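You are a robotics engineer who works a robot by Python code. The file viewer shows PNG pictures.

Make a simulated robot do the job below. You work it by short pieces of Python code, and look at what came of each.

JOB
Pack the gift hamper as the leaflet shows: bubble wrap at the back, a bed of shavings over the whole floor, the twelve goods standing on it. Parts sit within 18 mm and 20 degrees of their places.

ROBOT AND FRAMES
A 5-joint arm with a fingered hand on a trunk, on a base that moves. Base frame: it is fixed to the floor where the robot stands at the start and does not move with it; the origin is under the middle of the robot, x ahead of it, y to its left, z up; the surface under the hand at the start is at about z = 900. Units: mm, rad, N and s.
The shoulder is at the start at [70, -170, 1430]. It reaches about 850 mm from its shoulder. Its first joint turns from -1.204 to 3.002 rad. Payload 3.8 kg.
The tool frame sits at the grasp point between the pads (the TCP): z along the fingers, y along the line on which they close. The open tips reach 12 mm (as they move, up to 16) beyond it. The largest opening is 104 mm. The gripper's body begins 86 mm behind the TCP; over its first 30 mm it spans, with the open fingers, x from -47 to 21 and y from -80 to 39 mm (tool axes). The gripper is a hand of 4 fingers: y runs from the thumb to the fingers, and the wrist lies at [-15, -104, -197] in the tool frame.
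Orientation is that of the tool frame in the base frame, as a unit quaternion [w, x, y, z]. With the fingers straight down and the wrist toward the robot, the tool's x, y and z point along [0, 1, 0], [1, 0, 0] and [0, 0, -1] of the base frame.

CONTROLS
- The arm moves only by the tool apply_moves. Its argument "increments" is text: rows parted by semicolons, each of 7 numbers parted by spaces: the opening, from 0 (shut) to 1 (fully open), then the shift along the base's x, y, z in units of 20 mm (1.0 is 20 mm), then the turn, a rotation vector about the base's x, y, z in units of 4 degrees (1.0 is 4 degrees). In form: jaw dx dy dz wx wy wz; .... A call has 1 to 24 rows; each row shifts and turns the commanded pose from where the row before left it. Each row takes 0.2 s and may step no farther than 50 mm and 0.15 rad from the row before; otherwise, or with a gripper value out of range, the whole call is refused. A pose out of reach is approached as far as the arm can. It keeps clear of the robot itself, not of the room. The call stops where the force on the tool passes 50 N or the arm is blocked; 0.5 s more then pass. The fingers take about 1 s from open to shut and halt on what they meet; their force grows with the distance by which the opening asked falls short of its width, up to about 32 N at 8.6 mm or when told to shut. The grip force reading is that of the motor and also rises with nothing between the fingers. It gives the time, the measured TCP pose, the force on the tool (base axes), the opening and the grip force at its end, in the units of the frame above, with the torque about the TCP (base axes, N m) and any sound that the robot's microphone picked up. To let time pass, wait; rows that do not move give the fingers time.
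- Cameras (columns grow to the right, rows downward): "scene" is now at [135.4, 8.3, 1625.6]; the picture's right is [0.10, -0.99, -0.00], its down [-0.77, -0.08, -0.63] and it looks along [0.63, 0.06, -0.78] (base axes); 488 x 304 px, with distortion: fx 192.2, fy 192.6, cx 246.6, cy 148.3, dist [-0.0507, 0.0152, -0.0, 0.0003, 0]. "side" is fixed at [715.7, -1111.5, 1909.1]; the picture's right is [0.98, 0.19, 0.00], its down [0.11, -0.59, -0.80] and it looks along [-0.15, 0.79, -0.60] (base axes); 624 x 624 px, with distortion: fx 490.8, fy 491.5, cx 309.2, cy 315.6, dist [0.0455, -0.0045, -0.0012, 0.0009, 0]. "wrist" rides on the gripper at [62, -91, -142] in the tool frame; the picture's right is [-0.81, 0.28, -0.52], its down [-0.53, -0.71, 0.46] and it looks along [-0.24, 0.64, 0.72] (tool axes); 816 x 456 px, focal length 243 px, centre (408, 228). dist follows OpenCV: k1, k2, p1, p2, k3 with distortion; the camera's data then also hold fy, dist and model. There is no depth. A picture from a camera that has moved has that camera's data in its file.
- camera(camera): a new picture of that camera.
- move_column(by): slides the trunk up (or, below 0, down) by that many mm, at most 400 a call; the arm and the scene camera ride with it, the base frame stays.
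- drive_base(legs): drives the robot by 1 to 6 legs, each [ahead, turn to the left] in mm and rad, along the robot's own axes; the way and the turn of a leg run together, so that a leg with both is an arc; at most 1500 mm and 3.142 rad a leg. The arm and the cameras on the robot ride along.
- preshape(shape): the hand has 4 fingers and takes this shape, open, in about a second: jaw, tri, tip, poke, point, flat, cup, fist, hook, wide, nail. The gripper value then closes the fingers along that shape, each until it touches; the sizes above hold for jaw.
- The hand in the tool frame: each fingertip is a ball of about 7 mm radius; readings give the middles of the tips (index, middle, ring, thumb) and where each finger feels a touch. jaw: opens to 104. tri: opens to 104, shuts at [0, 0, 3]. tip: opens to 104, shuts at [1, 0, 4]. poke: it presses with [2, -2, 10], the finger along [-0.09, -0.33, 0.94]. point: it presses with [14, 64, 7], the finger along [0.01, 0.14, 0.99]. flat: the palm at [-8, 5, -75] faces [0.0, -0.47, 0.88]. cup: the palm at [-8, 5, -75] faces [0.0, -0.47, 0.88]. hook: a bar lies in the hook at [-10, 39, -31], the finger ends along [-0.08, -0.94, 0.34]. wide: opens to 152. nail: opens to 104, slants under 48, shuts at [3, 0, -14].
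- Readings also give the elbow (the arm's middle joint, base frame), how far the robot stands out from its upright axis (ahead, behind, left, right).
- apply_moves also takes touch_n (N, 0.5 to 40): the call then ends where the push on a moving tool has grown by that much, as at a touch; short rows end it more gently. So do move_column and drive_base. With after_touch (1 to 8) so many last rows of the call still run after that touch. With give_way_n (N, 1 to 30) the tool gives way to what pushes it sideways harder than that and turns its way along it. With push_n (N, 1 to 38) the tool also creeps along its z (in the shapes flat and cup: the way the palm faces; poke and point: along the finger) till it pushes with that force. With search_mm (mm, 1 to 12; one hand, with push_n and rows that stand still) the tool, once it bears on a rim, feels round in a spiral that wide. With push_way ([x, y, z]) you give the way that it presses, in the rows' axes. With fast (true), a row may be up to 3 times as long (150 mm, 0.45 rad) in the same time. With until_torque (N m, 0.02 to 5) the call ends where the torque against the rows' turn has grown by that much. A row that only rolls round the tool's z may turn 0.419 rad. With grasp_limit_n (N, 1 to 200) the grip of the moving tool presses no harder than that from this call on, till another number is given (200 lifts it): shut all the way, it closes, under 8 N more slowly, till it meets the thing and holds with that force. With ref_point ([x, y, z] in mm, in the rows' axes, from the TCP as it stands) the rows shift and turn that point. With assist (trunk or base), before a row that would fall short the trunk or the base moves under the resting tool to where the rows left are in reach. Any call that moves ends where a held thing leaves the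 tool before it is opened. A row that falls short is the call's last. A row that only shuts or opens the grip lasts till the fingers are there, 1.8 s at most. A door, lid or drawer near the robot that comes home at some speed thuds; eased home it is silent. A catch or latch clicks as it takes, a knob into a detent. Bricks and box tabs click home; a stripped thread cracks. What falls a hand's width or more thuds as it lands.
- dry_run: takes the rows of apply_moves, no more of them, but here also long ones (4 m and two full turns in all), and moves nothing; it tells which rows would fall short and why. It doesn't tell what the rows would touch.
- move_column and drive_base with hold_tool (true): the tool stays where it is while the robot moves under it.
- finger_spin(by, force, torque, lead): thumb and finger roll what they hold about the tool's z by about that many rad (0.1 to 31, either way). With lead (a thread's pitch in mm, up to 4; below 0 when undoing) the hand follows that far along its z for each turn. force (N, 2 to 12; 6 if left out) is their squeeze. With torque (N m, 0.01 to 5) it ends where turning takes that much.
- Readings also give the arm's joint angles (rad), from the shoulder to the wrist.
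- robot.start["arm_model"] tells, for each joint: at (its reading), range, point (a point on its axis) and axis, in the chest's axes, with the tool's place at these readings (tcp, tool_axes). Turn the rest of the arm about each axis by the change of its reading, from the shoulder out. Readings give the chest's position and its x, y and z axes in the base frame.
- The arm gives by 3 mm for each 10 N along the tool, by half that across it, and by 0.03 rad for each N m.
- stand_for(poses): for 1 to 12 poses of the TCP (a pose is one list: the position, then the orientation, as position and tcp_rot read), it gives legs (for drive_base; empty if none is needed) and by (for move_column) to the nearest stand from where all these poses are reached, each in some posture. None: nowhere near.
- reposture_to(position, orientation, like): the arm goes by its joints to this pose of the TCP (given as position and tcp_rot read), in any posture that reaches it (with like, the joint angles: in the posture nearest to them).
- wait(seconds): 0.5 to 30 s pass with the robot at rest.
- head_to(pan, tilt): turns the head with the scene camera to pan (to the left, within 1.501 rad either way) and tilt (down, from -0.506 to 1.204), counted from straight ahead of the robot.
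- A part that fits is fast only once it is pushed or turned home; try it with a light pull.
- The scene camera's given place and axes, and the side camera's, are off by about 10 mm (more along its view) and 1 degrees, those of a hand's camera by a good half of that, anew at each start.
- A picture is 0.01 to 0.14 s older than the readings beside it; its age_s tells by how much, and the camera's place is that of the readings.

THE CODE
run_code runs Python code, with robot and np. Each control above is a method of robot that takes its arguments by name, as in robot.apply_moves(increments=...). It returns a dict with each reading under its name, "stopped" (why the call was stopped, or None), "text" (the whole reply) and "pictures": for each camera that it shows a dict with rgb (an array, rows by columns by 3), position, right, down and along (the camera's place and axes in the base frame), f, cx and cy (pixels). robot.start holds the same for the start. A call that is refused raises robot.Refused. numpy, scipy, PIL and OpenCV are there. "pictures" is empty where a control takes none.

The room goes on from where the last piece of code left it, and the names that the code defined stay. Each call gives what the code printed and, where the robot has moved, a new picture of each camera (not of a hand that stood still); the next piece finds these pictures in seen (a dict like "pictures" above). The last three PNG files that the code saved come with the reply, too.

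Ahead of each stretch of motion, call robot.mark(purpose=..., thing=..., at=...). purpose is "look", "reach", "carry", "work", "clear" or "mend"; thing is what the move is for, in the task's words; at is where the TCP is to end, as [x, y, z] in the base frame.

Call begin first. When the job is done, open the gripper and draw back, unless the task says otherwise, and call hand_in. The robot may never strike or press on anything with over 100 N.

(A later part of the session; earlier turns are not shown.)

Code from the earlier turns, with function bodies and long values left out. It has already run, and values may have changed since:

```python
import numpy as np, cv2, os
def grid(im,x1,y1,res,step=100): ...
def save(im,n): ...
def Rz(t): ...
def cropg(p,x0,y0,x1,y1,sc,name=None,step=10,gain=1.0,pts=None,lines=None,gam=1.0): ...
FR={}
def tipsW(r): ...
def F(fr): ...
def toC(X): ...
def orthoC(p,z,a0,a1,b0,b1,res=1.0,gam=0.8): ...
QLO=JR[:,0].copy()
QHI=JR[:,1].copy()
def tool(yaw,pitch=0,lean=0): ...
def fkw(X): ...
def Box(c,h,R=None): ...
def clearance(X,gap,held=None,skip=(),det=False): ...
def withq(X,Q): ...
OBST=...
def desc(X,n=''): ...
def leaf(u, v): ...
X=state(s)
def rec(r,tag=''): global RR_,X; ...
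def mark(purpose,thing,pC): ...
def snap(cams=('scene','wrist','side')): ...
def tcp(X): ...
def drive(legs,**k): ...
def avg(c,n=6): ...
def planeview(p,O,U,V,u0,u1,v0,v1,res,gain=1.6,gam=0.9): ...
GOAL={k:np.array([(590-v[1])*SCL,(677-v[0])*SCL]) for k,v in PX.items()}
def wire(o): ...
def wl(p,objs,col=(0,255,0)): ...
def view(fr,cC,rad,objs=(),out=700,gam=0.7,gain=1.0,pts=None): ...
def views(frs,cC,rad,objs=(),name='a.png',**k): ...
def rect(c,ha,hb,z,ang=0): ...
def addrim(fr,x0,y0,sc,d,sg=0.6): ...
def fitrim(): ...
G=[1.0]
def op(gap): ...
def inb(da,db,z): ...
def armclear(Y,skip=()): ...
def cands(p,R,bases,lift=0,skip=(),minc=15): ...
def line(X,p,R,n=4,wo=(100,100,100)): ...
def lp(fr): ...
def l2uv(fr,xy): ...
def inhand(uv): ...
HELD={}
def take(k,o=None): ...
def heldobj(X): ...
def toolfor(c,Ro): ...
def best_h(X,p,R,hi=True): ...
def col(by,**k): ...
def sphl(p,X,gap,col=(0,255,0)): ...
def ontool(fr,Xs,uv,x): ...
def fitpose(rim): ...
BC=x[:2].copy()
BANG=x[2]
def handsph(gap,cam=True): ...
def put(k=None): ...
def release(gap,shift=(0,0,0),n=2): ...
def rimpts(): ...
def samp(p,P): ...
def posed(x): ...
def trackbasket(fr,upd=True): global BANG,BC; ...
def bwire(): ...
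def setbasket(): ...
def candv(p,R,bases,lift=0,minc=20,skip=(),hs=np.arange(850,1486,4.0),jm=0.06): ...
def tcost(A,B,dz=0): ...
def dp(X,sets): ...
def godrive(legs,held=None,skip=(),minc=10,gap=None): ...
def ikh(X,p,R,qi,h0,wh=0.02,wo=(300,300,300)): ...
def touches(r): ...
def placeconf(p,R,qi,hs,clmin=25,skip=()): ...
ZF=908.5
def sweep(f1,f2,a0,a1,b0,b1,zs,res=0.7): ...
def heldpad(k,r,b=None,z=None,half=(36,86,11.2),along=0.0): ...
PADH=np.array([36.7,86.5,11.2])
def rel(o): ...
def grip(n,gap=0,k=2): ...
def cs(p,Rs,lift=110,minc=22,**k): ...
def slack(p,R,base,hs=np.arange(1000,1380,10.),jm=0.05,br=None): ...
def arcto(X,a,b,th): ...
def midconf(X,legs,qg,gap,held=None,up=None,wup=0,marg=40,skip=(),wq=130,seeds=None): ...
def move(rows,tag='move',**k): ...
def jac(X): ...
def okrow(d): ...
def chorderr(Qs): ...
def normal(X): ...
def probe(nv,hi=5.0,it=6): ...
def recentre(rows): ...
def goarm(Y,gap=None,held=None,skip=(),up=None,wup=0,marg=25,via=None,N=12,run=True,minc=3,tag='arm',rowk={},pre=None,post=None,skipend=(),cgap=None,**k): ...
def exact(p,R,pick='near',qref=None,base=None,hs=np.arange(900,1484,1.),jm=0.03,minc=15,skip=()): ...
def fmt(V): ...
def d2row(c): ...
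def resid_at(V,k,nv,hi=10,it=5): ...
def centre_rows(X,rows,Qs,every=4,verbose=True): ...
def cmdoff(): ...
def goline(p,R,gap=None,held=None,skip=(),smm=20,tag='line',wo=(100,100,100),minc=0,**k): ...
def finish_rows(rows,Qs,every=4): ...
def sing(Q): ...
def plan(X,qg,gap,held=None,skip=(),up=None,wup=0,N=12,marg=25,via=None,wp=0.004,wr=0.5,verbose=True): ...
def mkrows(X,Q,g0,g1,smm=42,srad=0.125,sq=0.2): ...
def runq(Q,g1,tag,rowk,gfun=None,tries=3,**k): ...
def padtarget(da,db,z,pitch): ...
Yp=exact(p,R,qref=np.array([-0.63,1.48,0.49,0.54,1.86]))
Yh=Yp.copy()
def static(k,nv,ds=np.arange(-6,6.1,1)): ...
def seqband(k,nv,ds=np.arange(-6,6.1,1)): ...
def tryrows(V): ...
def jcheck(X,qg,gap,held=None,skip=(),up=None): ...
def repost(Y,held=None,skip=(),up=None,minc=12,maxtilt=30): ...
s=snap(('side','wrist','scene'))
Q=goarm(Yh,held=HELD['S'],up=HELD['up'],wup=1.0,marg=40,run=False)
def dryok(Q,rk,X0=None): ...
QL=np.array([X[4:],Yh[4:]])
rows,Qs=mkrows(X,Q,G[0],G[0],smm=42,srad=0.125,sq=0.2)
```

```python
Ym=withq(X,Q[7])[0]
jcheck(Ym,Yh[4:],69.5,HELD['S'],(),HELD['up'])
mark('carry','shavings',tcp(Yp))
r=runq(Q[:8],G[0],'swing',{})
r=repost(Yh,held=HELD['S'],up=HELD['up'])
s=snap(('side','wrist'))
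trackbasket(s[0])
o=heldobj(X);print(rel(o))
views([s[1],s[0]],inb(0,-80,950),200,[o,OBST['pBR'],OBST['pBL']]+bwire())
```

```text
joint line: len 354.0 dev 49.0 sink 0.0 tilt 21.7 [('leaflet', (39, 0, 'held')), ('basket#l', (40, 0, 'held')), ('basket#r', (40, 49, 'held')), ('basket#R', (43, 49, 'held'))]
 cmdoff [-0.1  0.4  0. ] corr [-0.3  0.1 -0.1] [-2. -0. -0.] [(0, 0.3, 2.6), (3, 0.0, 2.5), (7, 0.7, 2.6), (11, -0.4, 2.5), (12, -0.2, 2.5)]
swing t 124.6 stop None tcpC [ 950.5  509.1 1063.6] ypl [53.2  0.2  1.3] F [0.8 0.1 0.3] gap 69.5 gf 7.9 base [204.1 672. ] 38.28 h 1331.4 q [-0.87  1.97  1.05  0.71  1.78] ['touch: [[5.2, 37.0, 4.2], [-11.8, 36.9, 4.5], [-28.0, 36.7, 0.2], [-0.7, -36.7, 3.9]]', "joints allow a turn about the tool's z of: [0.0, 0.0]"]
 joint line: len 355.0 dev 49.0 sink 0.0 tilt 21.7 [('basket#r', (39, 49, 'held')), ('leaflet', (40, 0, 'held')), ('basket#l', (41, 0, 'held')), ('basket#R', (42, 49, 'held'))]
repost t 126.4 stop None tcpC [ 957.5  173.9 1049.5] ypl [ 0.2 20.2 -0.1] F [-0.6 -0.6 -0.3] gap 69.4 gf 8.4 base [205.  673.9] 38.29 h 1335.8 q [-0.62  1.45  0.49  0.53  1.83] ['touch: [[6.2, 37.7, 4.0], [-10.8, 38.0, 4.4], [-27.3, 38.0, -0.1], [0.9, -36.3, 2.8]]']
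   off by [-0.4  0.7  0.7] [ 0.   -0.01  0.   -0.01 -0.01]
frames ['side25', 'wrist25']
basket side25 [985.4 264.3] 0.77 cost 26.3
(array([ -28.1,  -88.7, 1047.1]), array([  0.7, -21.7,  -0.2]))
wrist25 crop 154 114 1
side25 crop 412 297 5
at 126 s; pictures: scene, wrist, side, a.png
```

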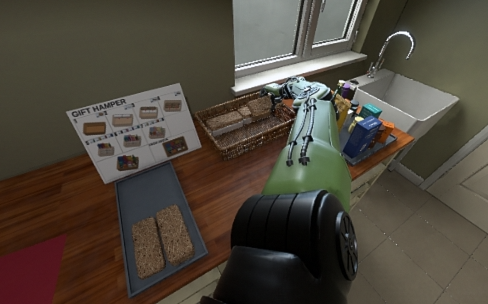

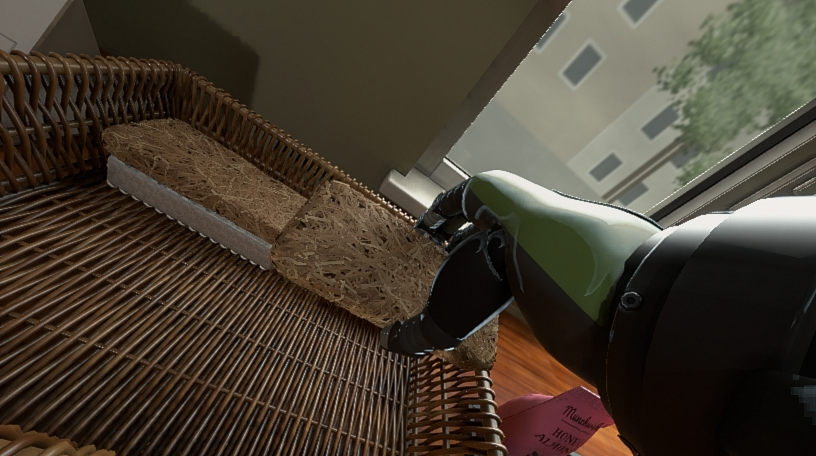

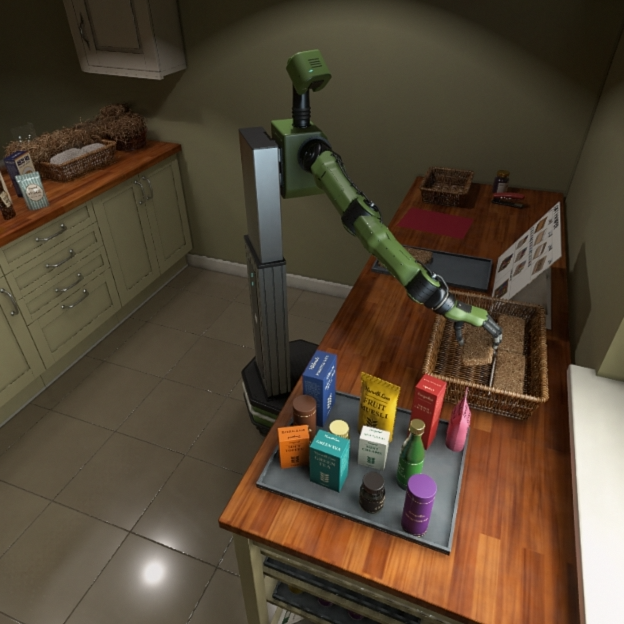

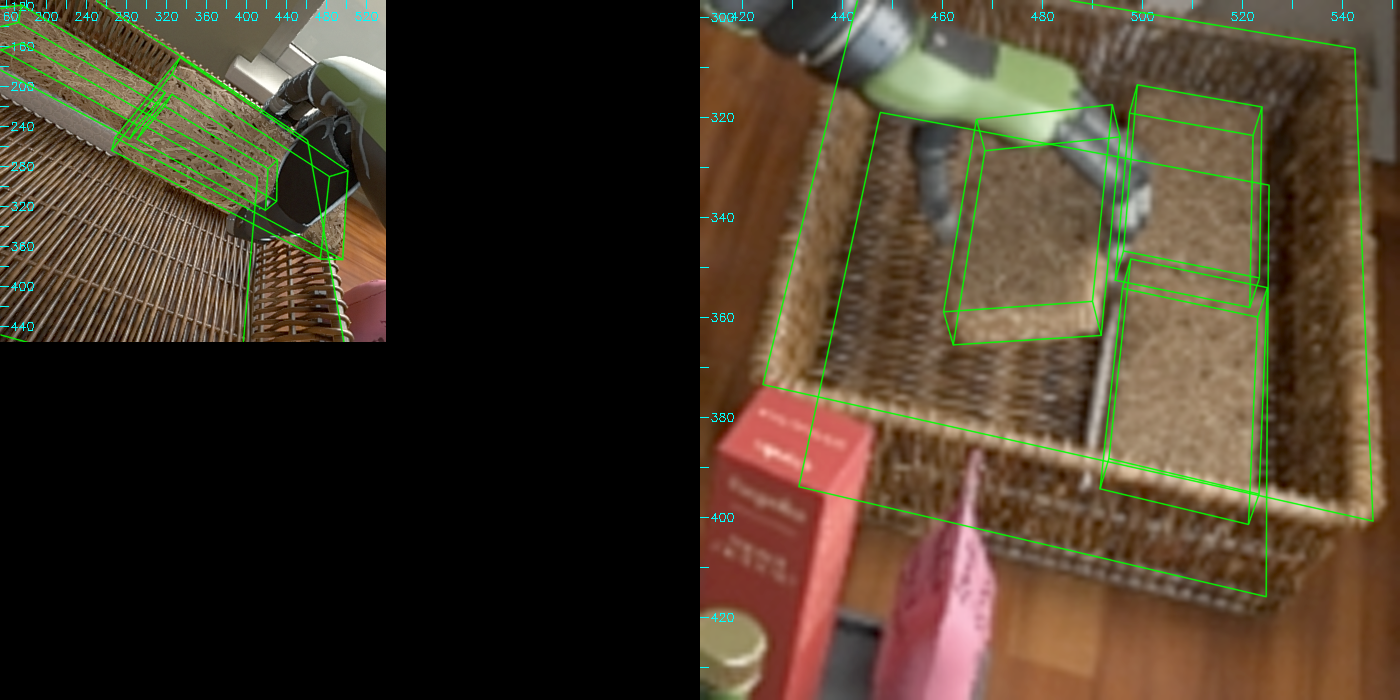

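```python
Y=X.copy();Y[3]+=941-tcp(X)[2]
for g in (69.5,78,82):
    print(g,clearance(np.linspace(X,Y,12),g,HELD['S'],(),True)[:6])
    print(g,clearance(Y[None],g,None,(),True)[:6])
o=heldobj(Y);print(rel(o))
p,R,_=fkw(Y)
for g in (69.5,80,60,40):
    S=handsph(g,False);W=p[0]+S[:,:3]@R[0].T
    print(g,[ (round(float(W[i,0]-BC[0]),1),round(float(W[i,2]),1)) for i in (0,1,2,5,6,7,10,11,12,15,16)])
print(rel(OBST['pBR']),rel(OBST['bw1']),rel(OBST['pBL']),rel(OBST['bw2']))
```

```text
69.5 [('pBR', (3, 11, 'hand6')), ('bw1', (12, 11, 'hand6')), ('basket#R', (13, 11, 'held')), ('basket#n', (14, 11, 'hand28')), ('counter', (18, 11, 'hand15'))]
69.5 [('pBR', (3, 0, 'hand6')), ('bw1', (12, 0, 'hand6')), ('basket#n', (14, 0, 'hand28')), ('counter', (18, 0, 'hand15')), ('basket#N', (20, 0, 'hand28'))]
78 [('pBR', (0, 11, 'hand6')), ('bw1', (10, 11, 'hand5')), ('basket#R', (13, 11, 'held')), ('basket#n', (14, 11, 'hand28')), ('counter', (17, 11, 'hand15'))]
78 [('pBR', (0, 0, 'hand6')), ('bw1', (10, 0, 'hand5')), ('basket#n', (14, 0, 'hand28')), ('counter', (17, 0, 'hand15')), ('basket#N', (20, 0, 'hand28'))]
82 [('pBR', (-1, 11, 'hand6')), ('bw1', (9, 11, 'hand5')), ('basket#R', (13, 11, 'held')), ('basket#n', (14, 11, 'hand28')), ('counter', (16, 11, 'hand15'))]
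82 [('pBR', (-1, 0, 'hand6')), ('bw1', (9, 0, 'hand5')), ('basket#n', (14, 0, 'hand28')), ('counter', (16, 0, 'hand15')), ('basket#N', (20, 0, 'hand28'))]
(array([-28.1, -88.7, 938.6]), array([  0.7, -21.7,  -0.2]))
69.5 [(12.8, 952.6), (20.6, 963.0), (13.2, 993.2), (13.2, 951.7), (22.0, 962.4), (14.3, 993.6), (12.0, 955.5), (17.9, 965.2), (9.7, 991.9), (-65.8, 924.5), (-73.5, 938.2)]
80 [(17.7, 954.4), (23.6, 964.0), (15.4, 994.0), (18.2, 953.5), (25.0, 963.5), (16.5, 994.4), (16.9, 957.3), (20.9, 966.2), (11.9, 992.7), (-70.7, 922.7), (-78.4, 936.4)]
60 [(8.3, 951.0), (17.9, 962.0), (11.1, 992.5), (8.8, 950.1), (19.3, 961.4), (12.1, 992.8), (7.5, 953.9), (15.3, 964.2), (7.5, 991.2), (-61.3, 926.1), (-69.0, 939.9)]
40 [(-1.1, 947.6), (9.7, 959.0), (6.0, 990.6), (-0.6, 946.7), (11.1, 958.4), (7.1, 991.0), (-1.9, 950.5), (7.0, 961.2), (2.5, 989.3), (-51.9, 929.6), (-59.6, 943.3)]
(array([ 68.2, -88.6, 956.2]), array([ 0. ,  0. , -1.1])) (array([ 67.4, -86.3, 926.7]), array([ 0. ,  0. , -1.3])) (array([ 65.6,  91.1, 956.2]), array([ 0.,  0., -0.])) (array([ 63. ,  88.7, 926.7]), array([0. , 0. , 0.2]))
at 126 s; pictures: none, as the robot has not moved
```

```python
r=col(940-tcp(X)[2])
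if not r['stopped'] and np.linalg.norm(r['force'])<3:
    mark('clear','shavings',tcp(X))
    r=release(80)
s=snap(('side','wrist'))
trackbasket(s[0],upd=False)
o=heldobj(X);print(rel(o))
o2=Box(np.r_[o['c'][:2]+[2,0],ZF+11.2],PADH,Rz(BANG))
p=F(s[1]);save(cropg(p,0,0,816,456,2,gam=0.7,lines=wl(p,[o2,OBST['pBR'],OBST['pBL']])),'b.png')
views([s[0]],inb(0,-80,950),200,[o2,OBST['pBR'],OBST['pBL']]+bwire())
```

```text
col t 128.0 stop None tcpC [958.1 172.9 938.7] ypl [ 0.4 19.9  0. ] F [-0.   0.1 -1.1] gap 69.0 gf 7.5 base [205.6 673.4] 38.28 h 1223.5 q [-0.62  1.46  0.49  0.54  1.84] ['touch: [[6.5, 38.2, 3.7], [-12.0, 37.0, 3.8], [-27.3, 36.6, 0.6], [1.2, -36.8, 3.6]]']
open t 129.2 stop None tcpC [957.7 173.2 938.6] ypl [ 0.4 19.9 -0.2] F [-0.1 -0.2 -0.1] gap 79.0 gf 0.1 base [204.7 673.5] 38.28 h 1223.4 q [-0.62  1.46  0.49  0.53  1.84] ['mean force: [-0.11, -0.02, -0.07]', "joints allow a turn about the tool's z of: [0.0, 0.0]"]
frames ['side26', 'wrist26']
basket side26 [985.6 264.4] 0.68 cost 26.9
(array([-28. , -89.4, 936.2]), array([  0.6, -21.7,  -0.2]))
side26 crop 412 297 5
at 129 s; pictures: scene, wrist, side, b.png, a.png
```

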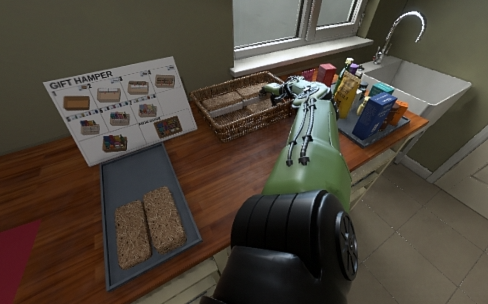

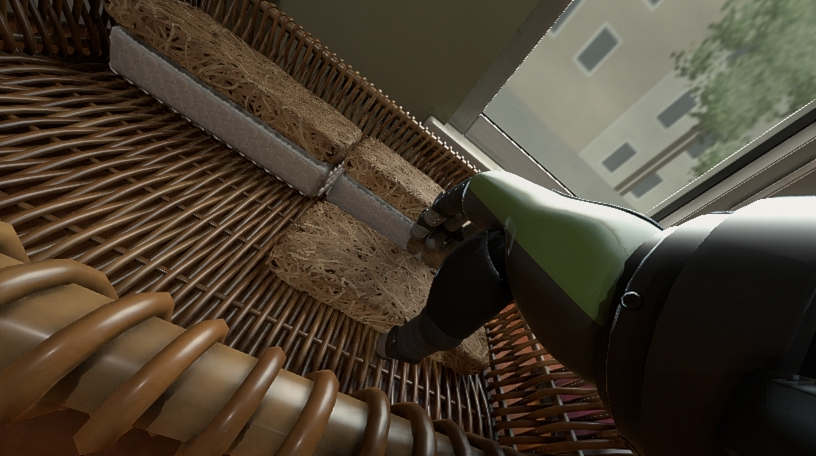

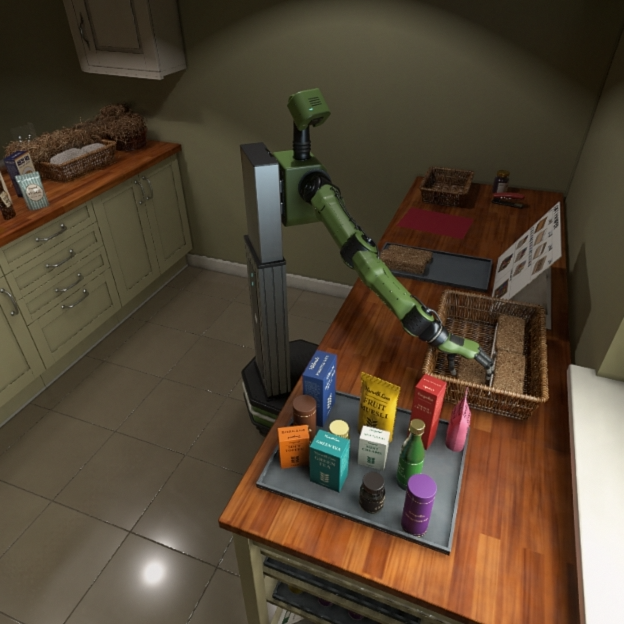

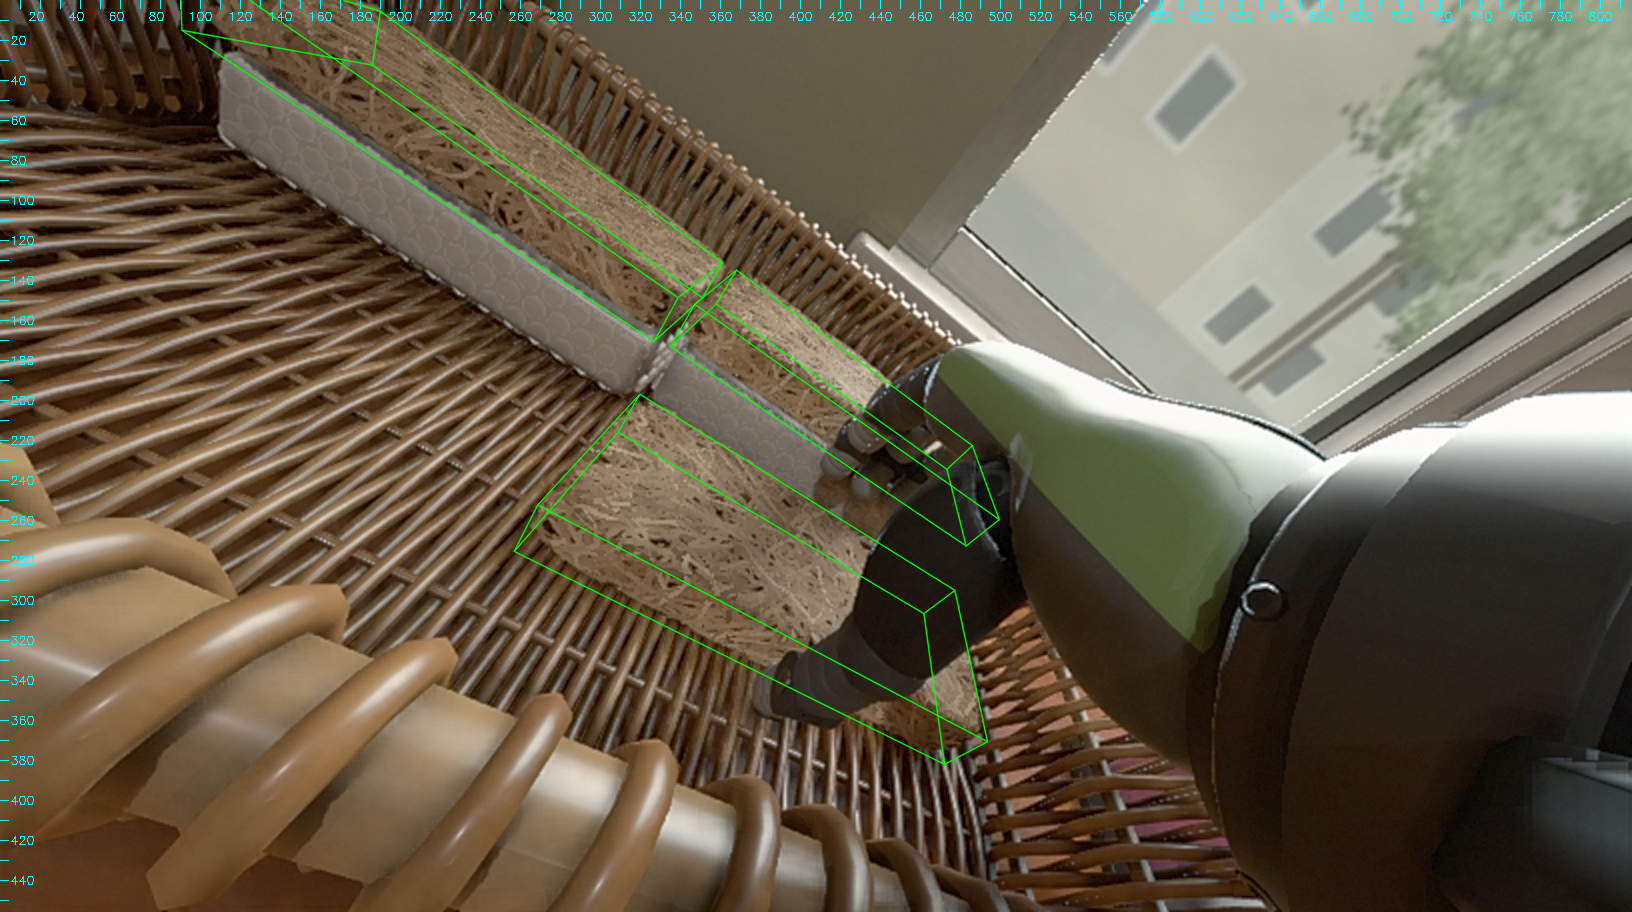

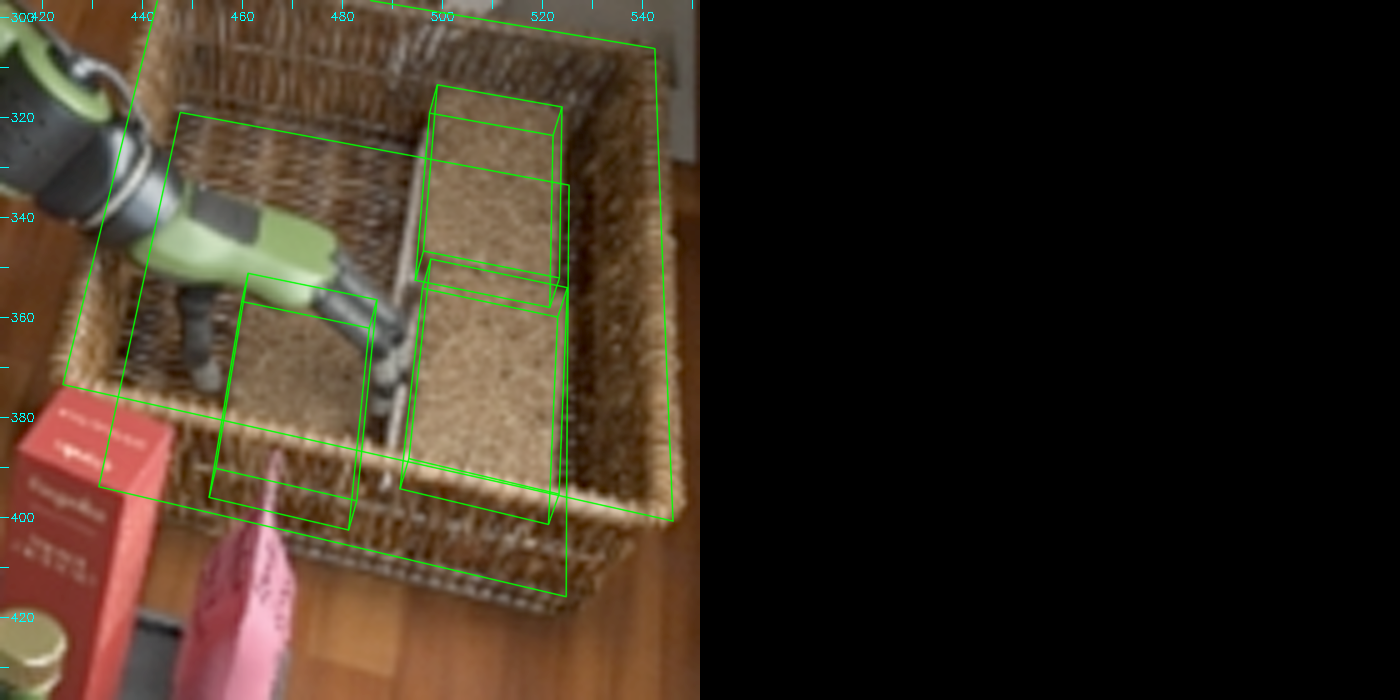

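```python
HELD.clear()
p0,R0,_=fkw(X);p0=p0[0];R0=R0[0]
pt=p0+Rz(BANG)@np.array([14.5,0,0]);pt[2]=936
Q=line(X,pt,R0);desc(withq(X,Q[-1])[0],'aim')
print(clearance(withq(X,Q[-1]),40,None,(),True)[:5])
mark('work','shavings',pt)
r=runq(Q,op(40),'push',dict(smm=4.5,srad=0.03,sq=0.05))
print(r['fingertips'],(toC(tipsW(r))-np.r_[BC,0]).round(1))
s=snap(('side','wrist'))
trackbasket(s[0],upd=False)
o2=Box(inb(3.7,-89,ZF+11.2),PADH,Rz(BANG));o3=Box(inb(76,-88.6,956.2),PADH,Rz(BANG));o4=Box(inb(76,-86.3,926.7),(36,86,18.2),Rz(BANG))
p=F(s[1]);save(cropg(p,100,0,600,400,3,gam=0.7,lines=wl(p,[o2,o3,o4,OBST['pBL']])),'b.png')
views([s[0]],inb(0,-80,950),200,[o2,o3,OBST['pBL']]+bwire())
```

```text
aim base [205. 673.] 38.3 h 1223.0 q [-0.57  1.44  0.55  0.4   1.79] tcp [972.1 173.4 936. ] ypl [-1.4 22.8 -2.8] elbow [ 574.  321. 1171.]
[('pBR', (0, 0, 'hand6')), ('basket#n', (1, 0, 'hand29')), ('bw1', (6, 0, 'hand6')), ('basket#N', (7, 0, 'hand29')), ('counter', (17, 0, 'hand15'))]
 cmdoff [0.  0.8 1.2] corr [-1.   0.1 -0.5] [-1. -1. -1.] [(0, -1.3, 3.6), (3, -1.1, 4.2), (5, 0.2, 3.7)]
push t 130.8 stop None tcpC [971.8 173.5 935.8] ypl [-1.5 23.  -2.7] F [ 1.  -0.2 -0.3] gap 43.7 gf 1.3 base [204.8 673.5] 38.28 h 1224.6 q [-0.56  1.44  0.55  0.4   1.78] ["joints allow a turn about the tool's z of: [0.0, 0.0]"]
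[[5.8, 27.5, 3.5], [-10.7, 27.8, 3.6], [-27.6, 28.0, -0.1], [-0.3, -29.4, 2.1]] [[  13.3  -85.9  943.1]
 [  12.9 -102.4  943.8]
 [  10.9 -119.1  948. ]
 [ -39.8  -90.6  922.4]]
frames ['side27', 'wrist27']
basket side27 [985.6 264.5] 0.69 cost 28.2
side27 crop 412 297 5
at 131 s; pictures: scene, wrist, side, b.png, a.png
```

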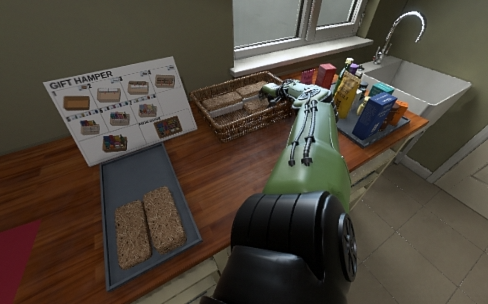

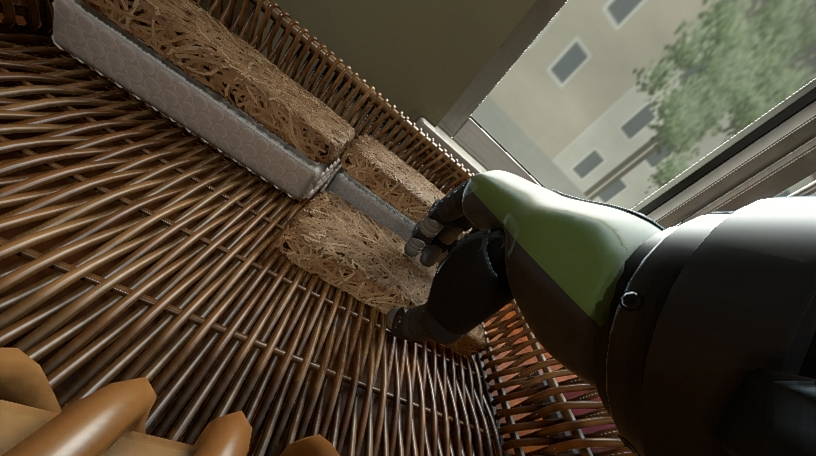

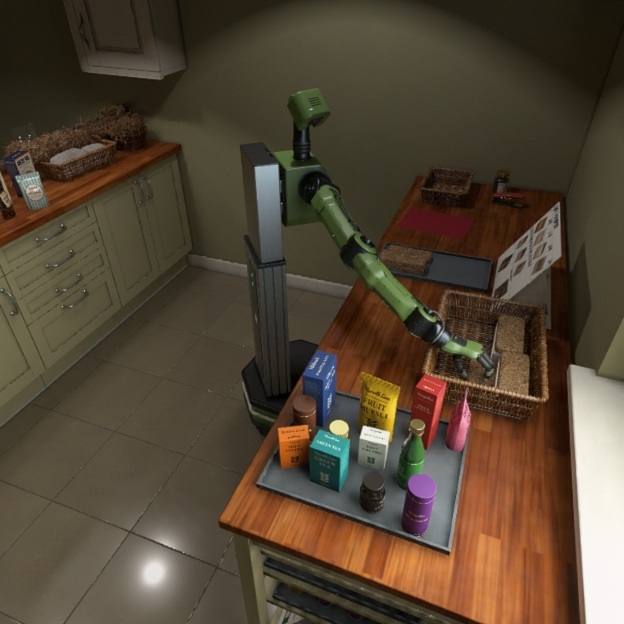

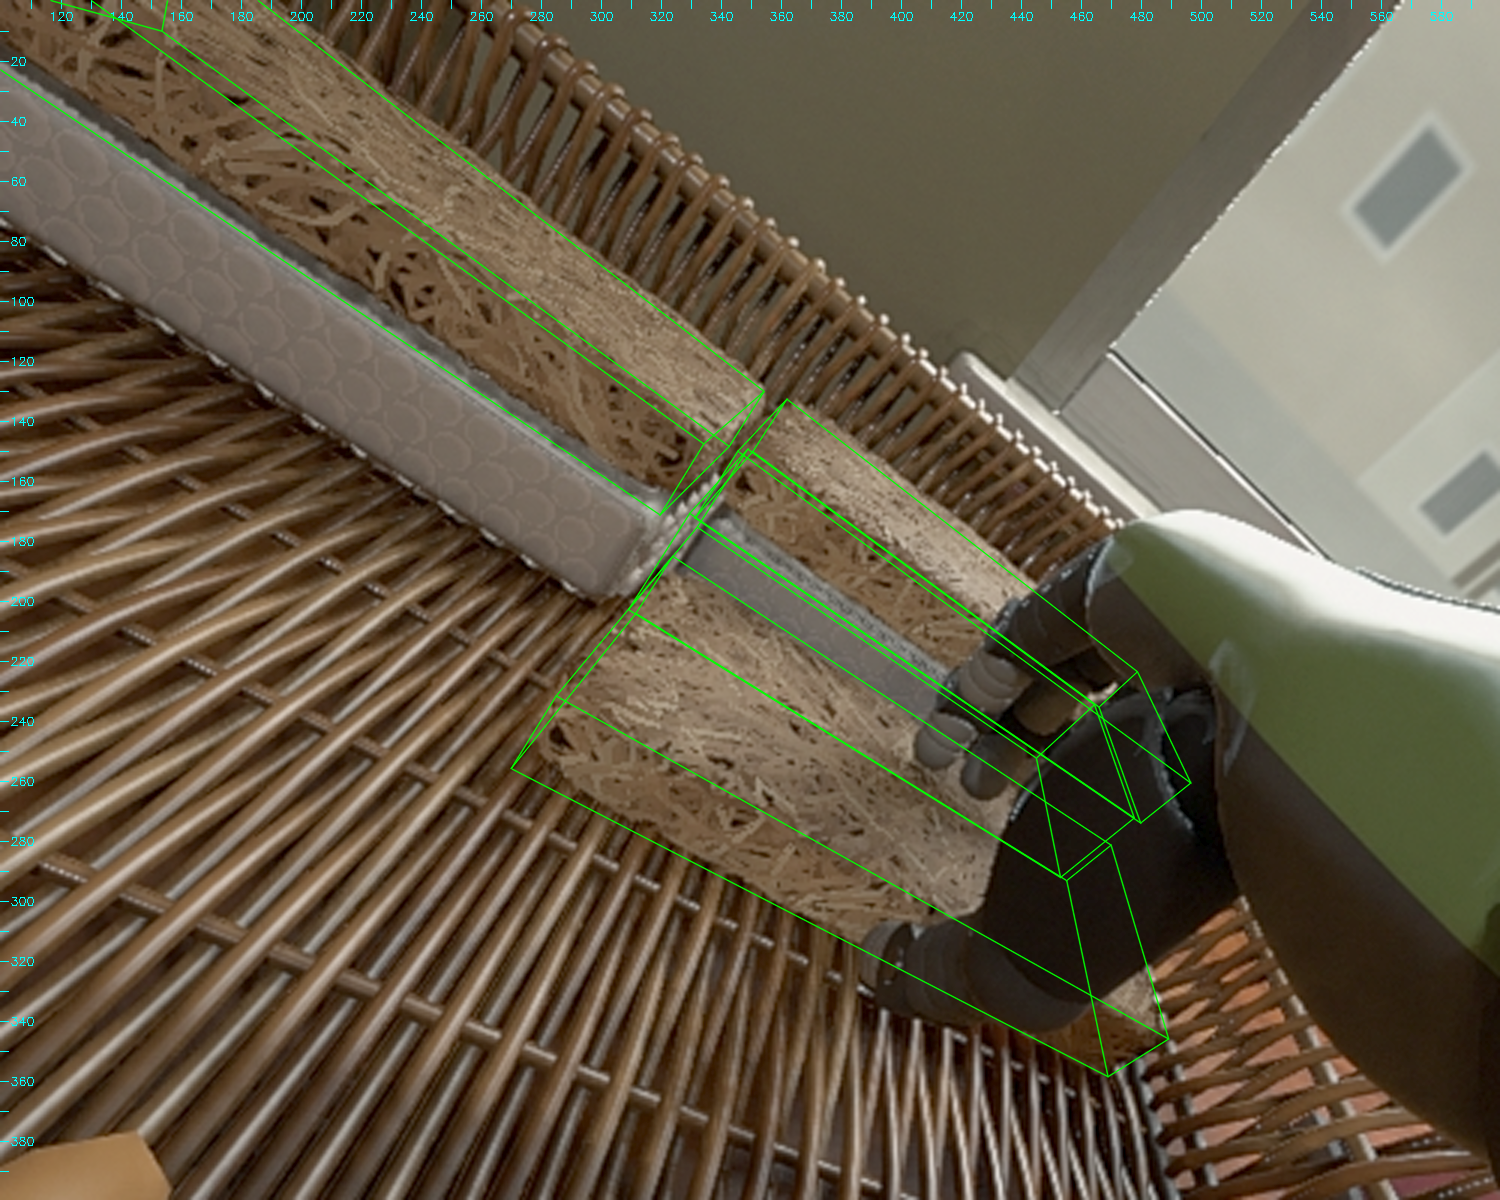

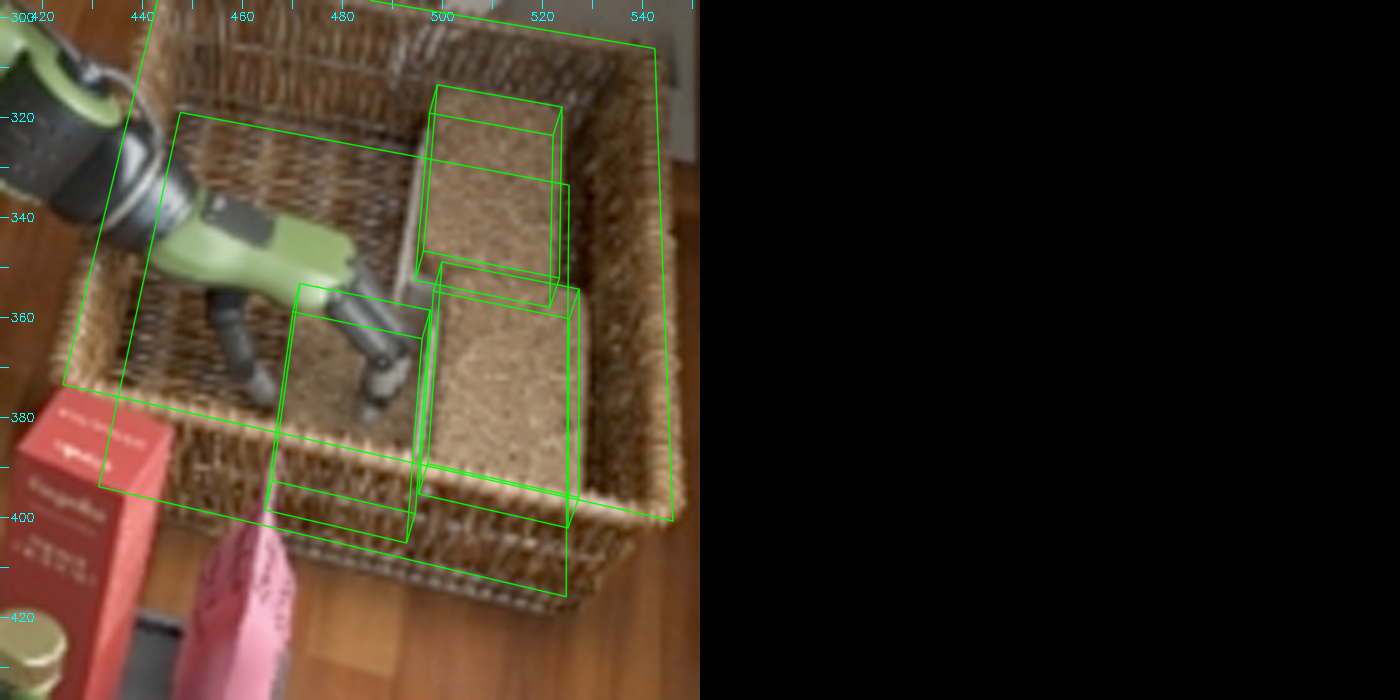

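```python
OBST['pMR']=o2
OBST['pBR']=Box(inb(78,-88.6,956.2),PADH,Rz(BANG));OBST['bw1']=Box(inb(77,-86.3,926.7),(36,86,18.2),Rz(BANG))
pk=np.array([645.5,740,943.]);Rk=tool(88.5)
for th in (30,34,X[2]*180/np.pi,42,46,50,55,60):
    b=np.r_[X[:2],np.radians(th)]
    print('theta',round(th,1))
    for nm,(p,R) in dict(pickA=(pk,Rk),pickB=(np.array([654,824,921.]),tool(88.3)),ML=(inb(-31.5,89.5,940),tool(np.degrees(BANG),20)),FR=(inb(-74,-89,944),tool(np.degrees(BANG),0)),FL=(inb(-74,89,944),tool(np.degrees(BANG),0))).items():
        S=candv(p,R,[b],lift=100,minc=10,hs=np.arange(900,1484,1.),jm=0.03)
        print('   ',nm,[ (round(float(s[3])),s[4:].round(2).tolist(),round(float(sing(s[4:])),2)) for s in S])
```

```text
theta 30
    pickA []
    pickB []
    ML [(1245, [-0.7, 1.69, 1.4, -0.25, 2.0], 0.51)]
    FR [(1211, [-1.06, 1.8, 0.56, 0.7, 2.23], 0.88)]
    FL [(1325, [-1.11, 1.96, 1.25, -0.0, 2.4], 0.74)]
theta 34
    pickA [(1163, [-0.52, 2.38, 2.32, 0.04, 1.71], 1.22)]
    pickB []
    ML [(1287, [-0.63, 1.51, 1.33, -0.23, 1.84], 0.48)]
    FR [(1224, [-1.06, 1.71, 0.51, 0.72, 2.2], 0.85)]
    FL [(1341, [-1.11, 1.84, 1.22, -0.0, 2.34], 0.68)]
theta 38.3
    pickA [(1241, [-0.74, 2.19, 2.29, -0.12, 1.52], 1.1)]
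    pickB []
    ML [(1344, [-0.51, 1.28, 1.18, -0.17, 1.63], 0.54)]
    FR [(1230, [-1.05, 1.62, 0.42, 0.77, 2.17], 0.84)]
    FL [(1358, [-1.09, 1.72, 1.19, 0.01, 2.28], 0.63)]
theta 42
    pickA [(1283, [-0.84, 2.05, 2.26, -0.17, 1.41], 1.01)]
    pickB []
    ML []
    FR []
    FL [(1372, [-1.08, 1.62, 1.14, 0.02, 2.24], 0.6)]
theta 46
    pickA [(1319, [-0.91, 1.9, 2.21, -0.2, 1.3], 0.93)]
    pickB [(1181, [-0.64, 2.31, 2.28, -0.13, 1.77], 1.14)]
    ML []
    FR []
    FL []
theta 50
    pickA [(1349, [-0.96, 1.76, 2.16, -0.2, 1.2], 0.87)]
    pickB [(1235, [-0.78, 2.14, 2.25, -0.22, 1.63], 1.03)]
    ML []
    FR []
    FL []
theta 55
    pickA []
    pickB [(1283, [-0.87, 1.94, 2.2, -0.27, 1.48], 0.91)]
    ML []
    FR []
    FL []
theta 60
    pickA []
    pickB [(1323, [-0.93, 1.75, 2.14, -0.28, 1.35], 0.82)]
    ML []
    FR []
    FL []
at 131 s; pictures: none, as the robot has not moved
```

```python
Yk=exact(pk,Rk);desc(Yk,'pick')
mark('clear','shavings',tcp(X)+[0,0,120])
r=release(51)
r=col(120)
Yk=exact(pk,Rk);Yh=Yk.copy();Yh[3]=X[3];desc(Yh,'hover')
jcheck(X,Yh[4:],86)
Q=goarm(Yh,gap=86,marg=40,run=False);print(Q.round(2))
rows,Qs=mkrows(X,Q,G[0],op(86));print(len(rows))
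try: finish_rows(rows,Qs);print('ok')
except Exception as e: print(e)
```

```text
pick base [205. 673.] 38.3 h 1241.0 q [-0.74  2.19  2.29 -0.12  1.52] tcp [645.5 739.8 943. ] ypl [88.5 -0.   0. ] elbow [ 657.  463. 1368.]
open t 131.7 stop None tcpC [971.9 173.6 936.1] ypl [-1.3 23.  -2.7] F [-0.1 -0.4  0.4] gap 49.6 gf 0.0 base [204.9 673.6] 38.28 h 1224.9 q [-0.56  1.44  0.55  0.4   1.78] ['mean force: [0.09, 0.13, -0.18]', "joints allow a turn about the tool's z of: [0.0, 0.0]"]
col t 133.7 stop None tcpC [ 972.2  171.3 1056.3] ypl [-1.4 22.8 -2.7] F [ 0.5 -0.4 -0.5] gap 50.2 gf 0.1 base [205.5 672.4] 38.28 h 1342.6 q [-0.57  1.44  0.54  0.41  1.79] []
hover base [205. 672.] 38.3 h 1343.0 q [-0.73  2.2   2.3  -0.12  1.53] tcp [ 645.5  739.8 1046.2] ypl [88.5 -0.   0. ] elbow [ 657.  463. 1471.]
 joint line: len 793.0 dev 190.0 sink 0.0 tilt None [('leaflet', (35, 19, 'hand6')), ('basket#l', (48, 21, 'hand15')), ('basket#L', (54, 20, 'hand15')), ('basket#n', (77, 0, 'hand16'))]
 path len 765.0 straight 656.0 z 1041.0 1068.0 tilt None [('basket#l', (39, 23, 'hand15')), ('leaflet', (43, 21, 'hand10')), ('basket#L', (45, 22, 'hand15')), ('basket#n', (77, 0, 'hand16')), ('basket#N', (79, 0, 'hand16'))]
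[[-0.57  1.44  0.54  0.41  1.79]
 [-0.6   1.5   0.67  0.42  1.77]
 [-0.62  1.56  0.81  0.43  1.76]
 [-0.64  1.62  0.94  0.42  1.74]
 [-0.66  1.69  1.08  0.4   1.72]
 [-0.67  1.75  1.22  0.37  1.7 ]
 [-0.68  1.82  1.36  0.32  1.68]
 [-0.7   1.87  1.51  0.27  1.65]
 [-0.71  1.93  1.66  0.2   1.63]
 [-0.72  2.    1.82  0.13  1.6 ]
 [-0.73  2.06  1.97  0.05  1.58]
 [-0.74  2.13  2.13 -0.03  1.55]
 [-0.73  2.2   2.3  -0.12  1.53]]
21
 cmdoff [-0.4  1.7 -0.2] corr [ 0.1  0.2 -0.4] [-0. -0.  0.] [(0, -0.6, 2.5), (3, 0.3, 2.4), (7, 0.4, 2.5), (11, 0.0, 2.5), (15, 0.2, 2.5), (19, 0.1, 2.6), (20, 0.2, 2.5)]
ok
at 134 s; pictures: scene, wrist, side
```

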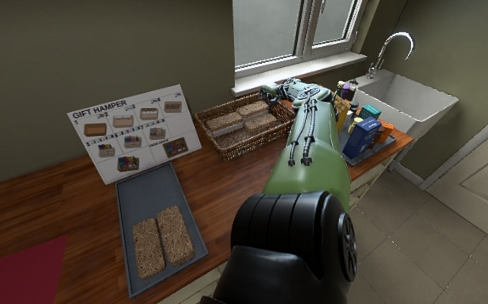

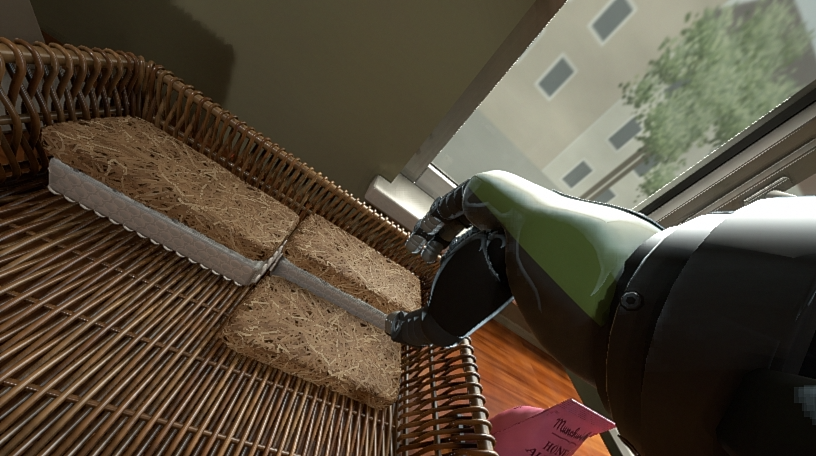

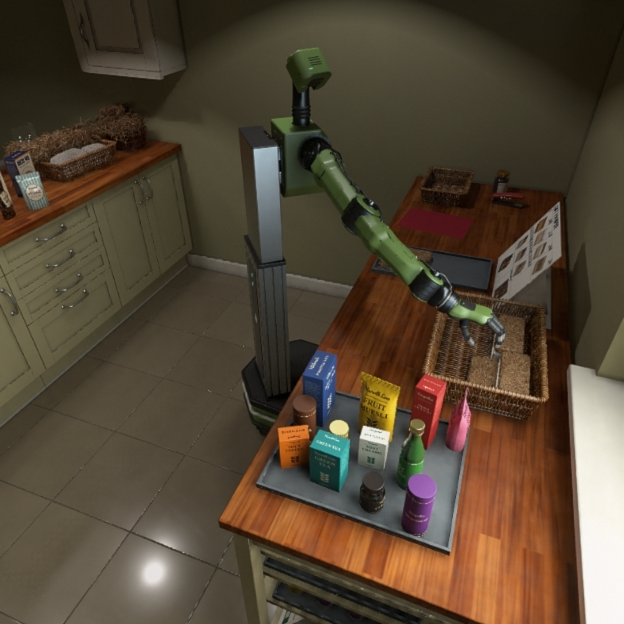

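```python
s=snap(('wrist','side'))
mark('reach','shavings',pk)
r=runq(Q,op(88),'swing',{})
s=snap(('wrist','side','scene'))
p=F(s[0]);save(cropg(p,150,150,560,456,3,gam=0.7,lines=wl(p,[OBST['sA1'],OBST['sB2']])),'b.png')
save(grid(orthoC(p,951,540,760,680,890,0.3),760,890,0.3,20),'a.png')
```

```text
frames ['wrist28', 'side28']
 cmdoff [-0.4  1.7 -0.2] corr [ 0.1  0.2 -0.4] [-0. -0.  0.] [(0, -0.6, 2.5), (3, 0.3, 2.4), (7, 0.4, 2.5), (11, 0.0, 2.5), (15, 0.2, 2.5), (19, 0.1, 2.6), (20, 0.2, 2.5)]
swing t 138.2 stop None tcpC [ 643.   740.6 1045.2] ypl [88.4 -0.1 -0.4] F [-0.2  0.6 -0.6] gap 86.2 gf 0.0 base [205.1 673.8] 38.28 h 1342.8 q [-0.74  2.2   2.31 -0.14  1.53] ["joints allow a turn about the tool's z of: [0.349, 0.0]"]
frames ['wrist29', 'side29', 'scene29']
at 138 s; pictures: scene, wrist, side, b.png, a.png
```

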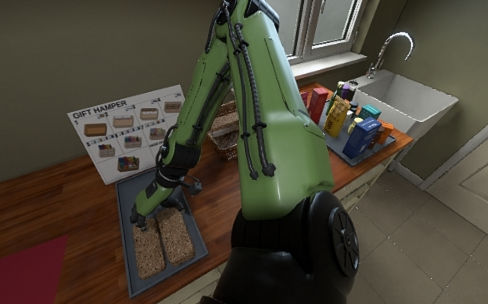

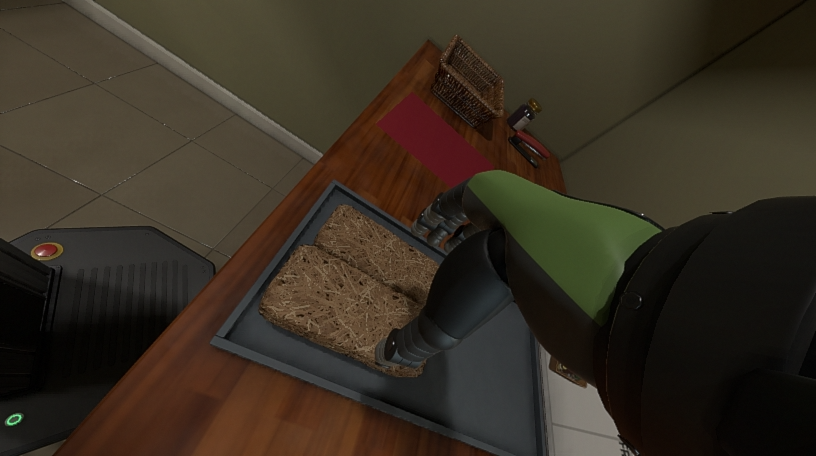

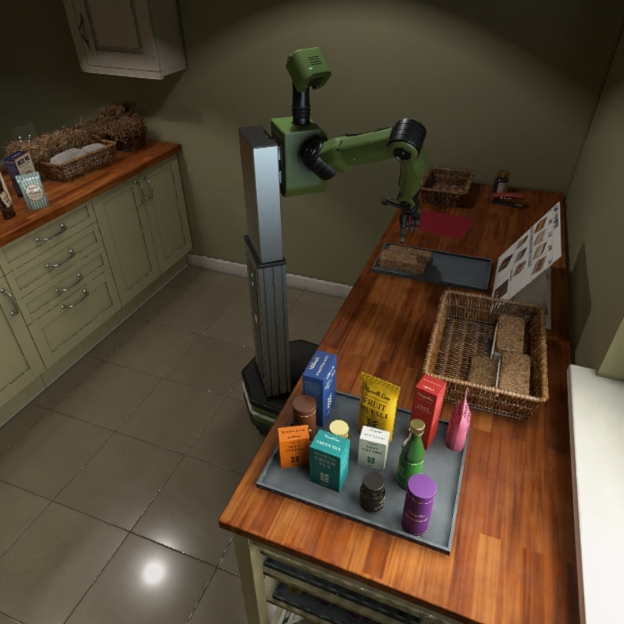

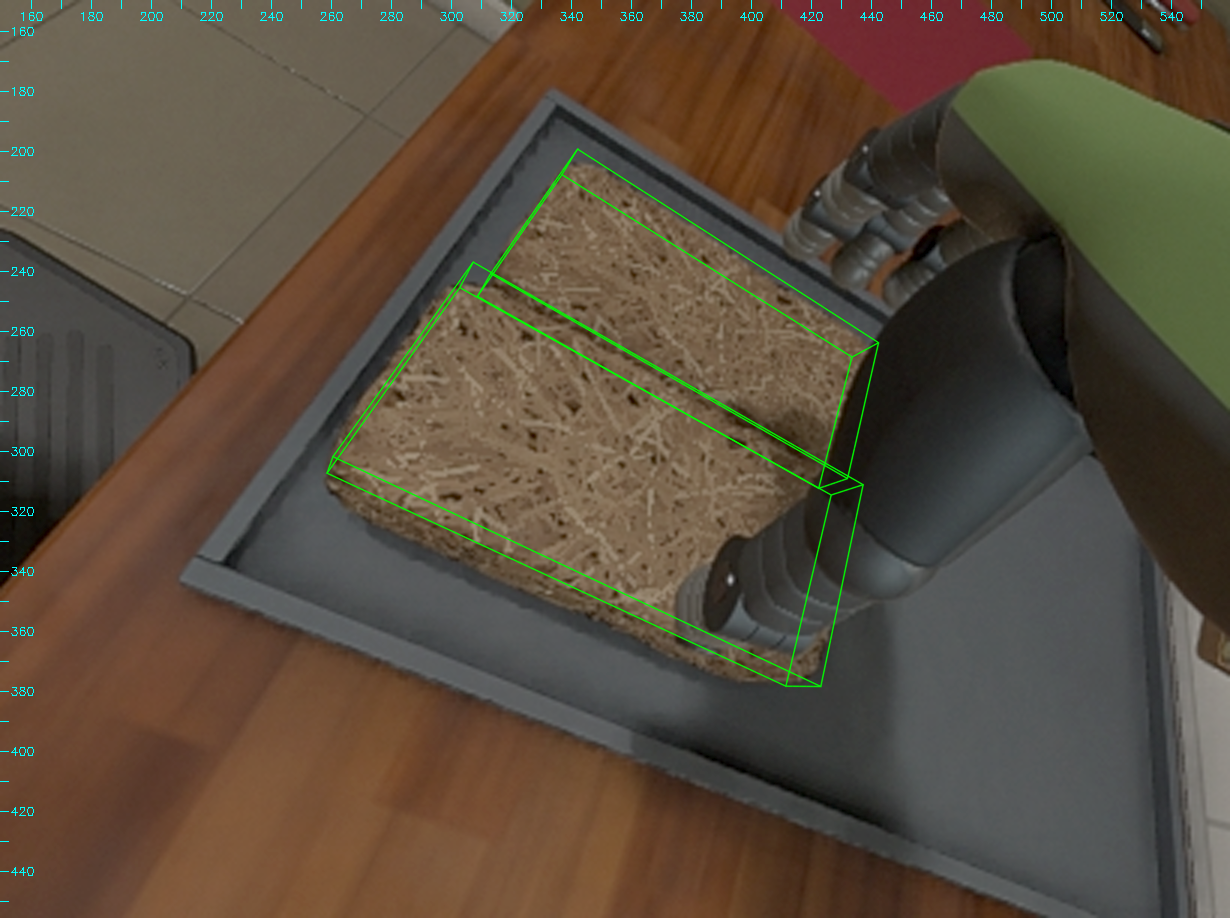

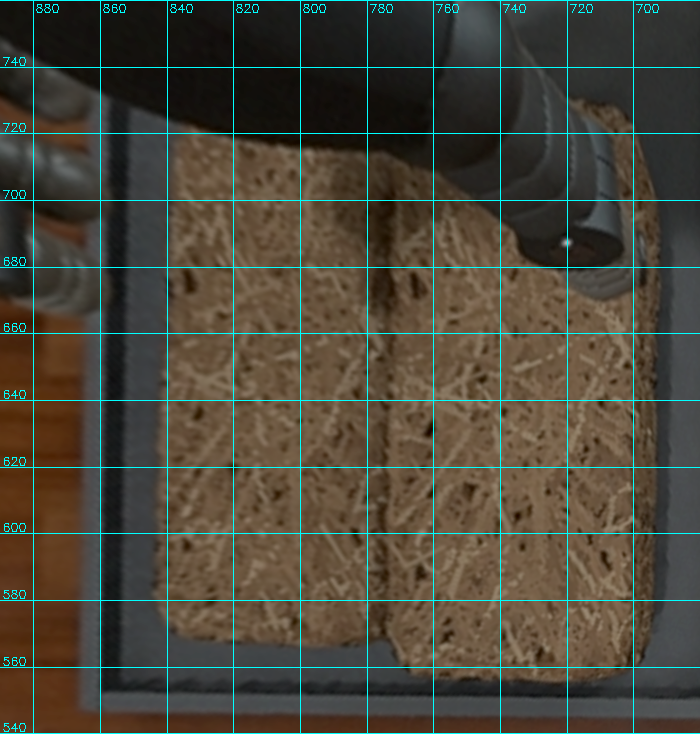

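```python
OBST['sA1']['c'][:2]=[644,738.5]
r=col(944.5-tcp(X)[2])
print(r['fingertips'],toC(tipsW(r)).round(1),touches(r))
if not r['stopped'] and np.linalg.norm(r['force'])<2.5:
    r=grip(8)
    print(touches(r))
s=snap(('wrist',))
```

```text
col t 139.9 stop None tcpC [642.1 742.2 945.5] ypl [88.8 -0.1 -0.1] F [-0.2 -0.2  0.6] gap 86.2 gf 0.1 base [203.7 675.4] 38.28 h 1243.1 q [-0.74  2.2   2.3  -0.12  1.52] []
[[5.8, 49.6, 4.1], [-11.0, 51.1, 4.1], [-28.2, 50.8, -0.6], [-0.4, -52.0, 3.0]] [[637.4 791.9 941.3]
 [654.2 793.  941.3]
 [671.4 792.4 946.1]
 [641.5 690.2 942.6]] [None, None, None, None]
grip t 141.2 stop None tcpC [644.  740.1 944.8] ypl [88.7 -0.1 -0.1] F [ 0.2 -0.4 -0.8] gap 68.6 gf 8.6 base [205.  673.6] 38.28 h 1242.8 q [-0.74  2.2   2.3  -0.13  1.52] ['mean force: [0.2, 0.05, -0.17]', 'touch: [[6.3, 37.3, 4.5], [-11.2, 37.9, 4.1], [-26.9, 37.9, -0.5], [0.2, -35.7, 3.0]]', "joints allow a turn about the tool's z of: [0.349, 0.0]"]
[[6.3, 37.3, 4.5], [-11.2, 37.9, 4.1], [-26.9, 37.9, -0.5], [0.2, -35.7, 3.0]]
frames ['wrist30']
at 141 s; pictures: scene, wrist, side
```

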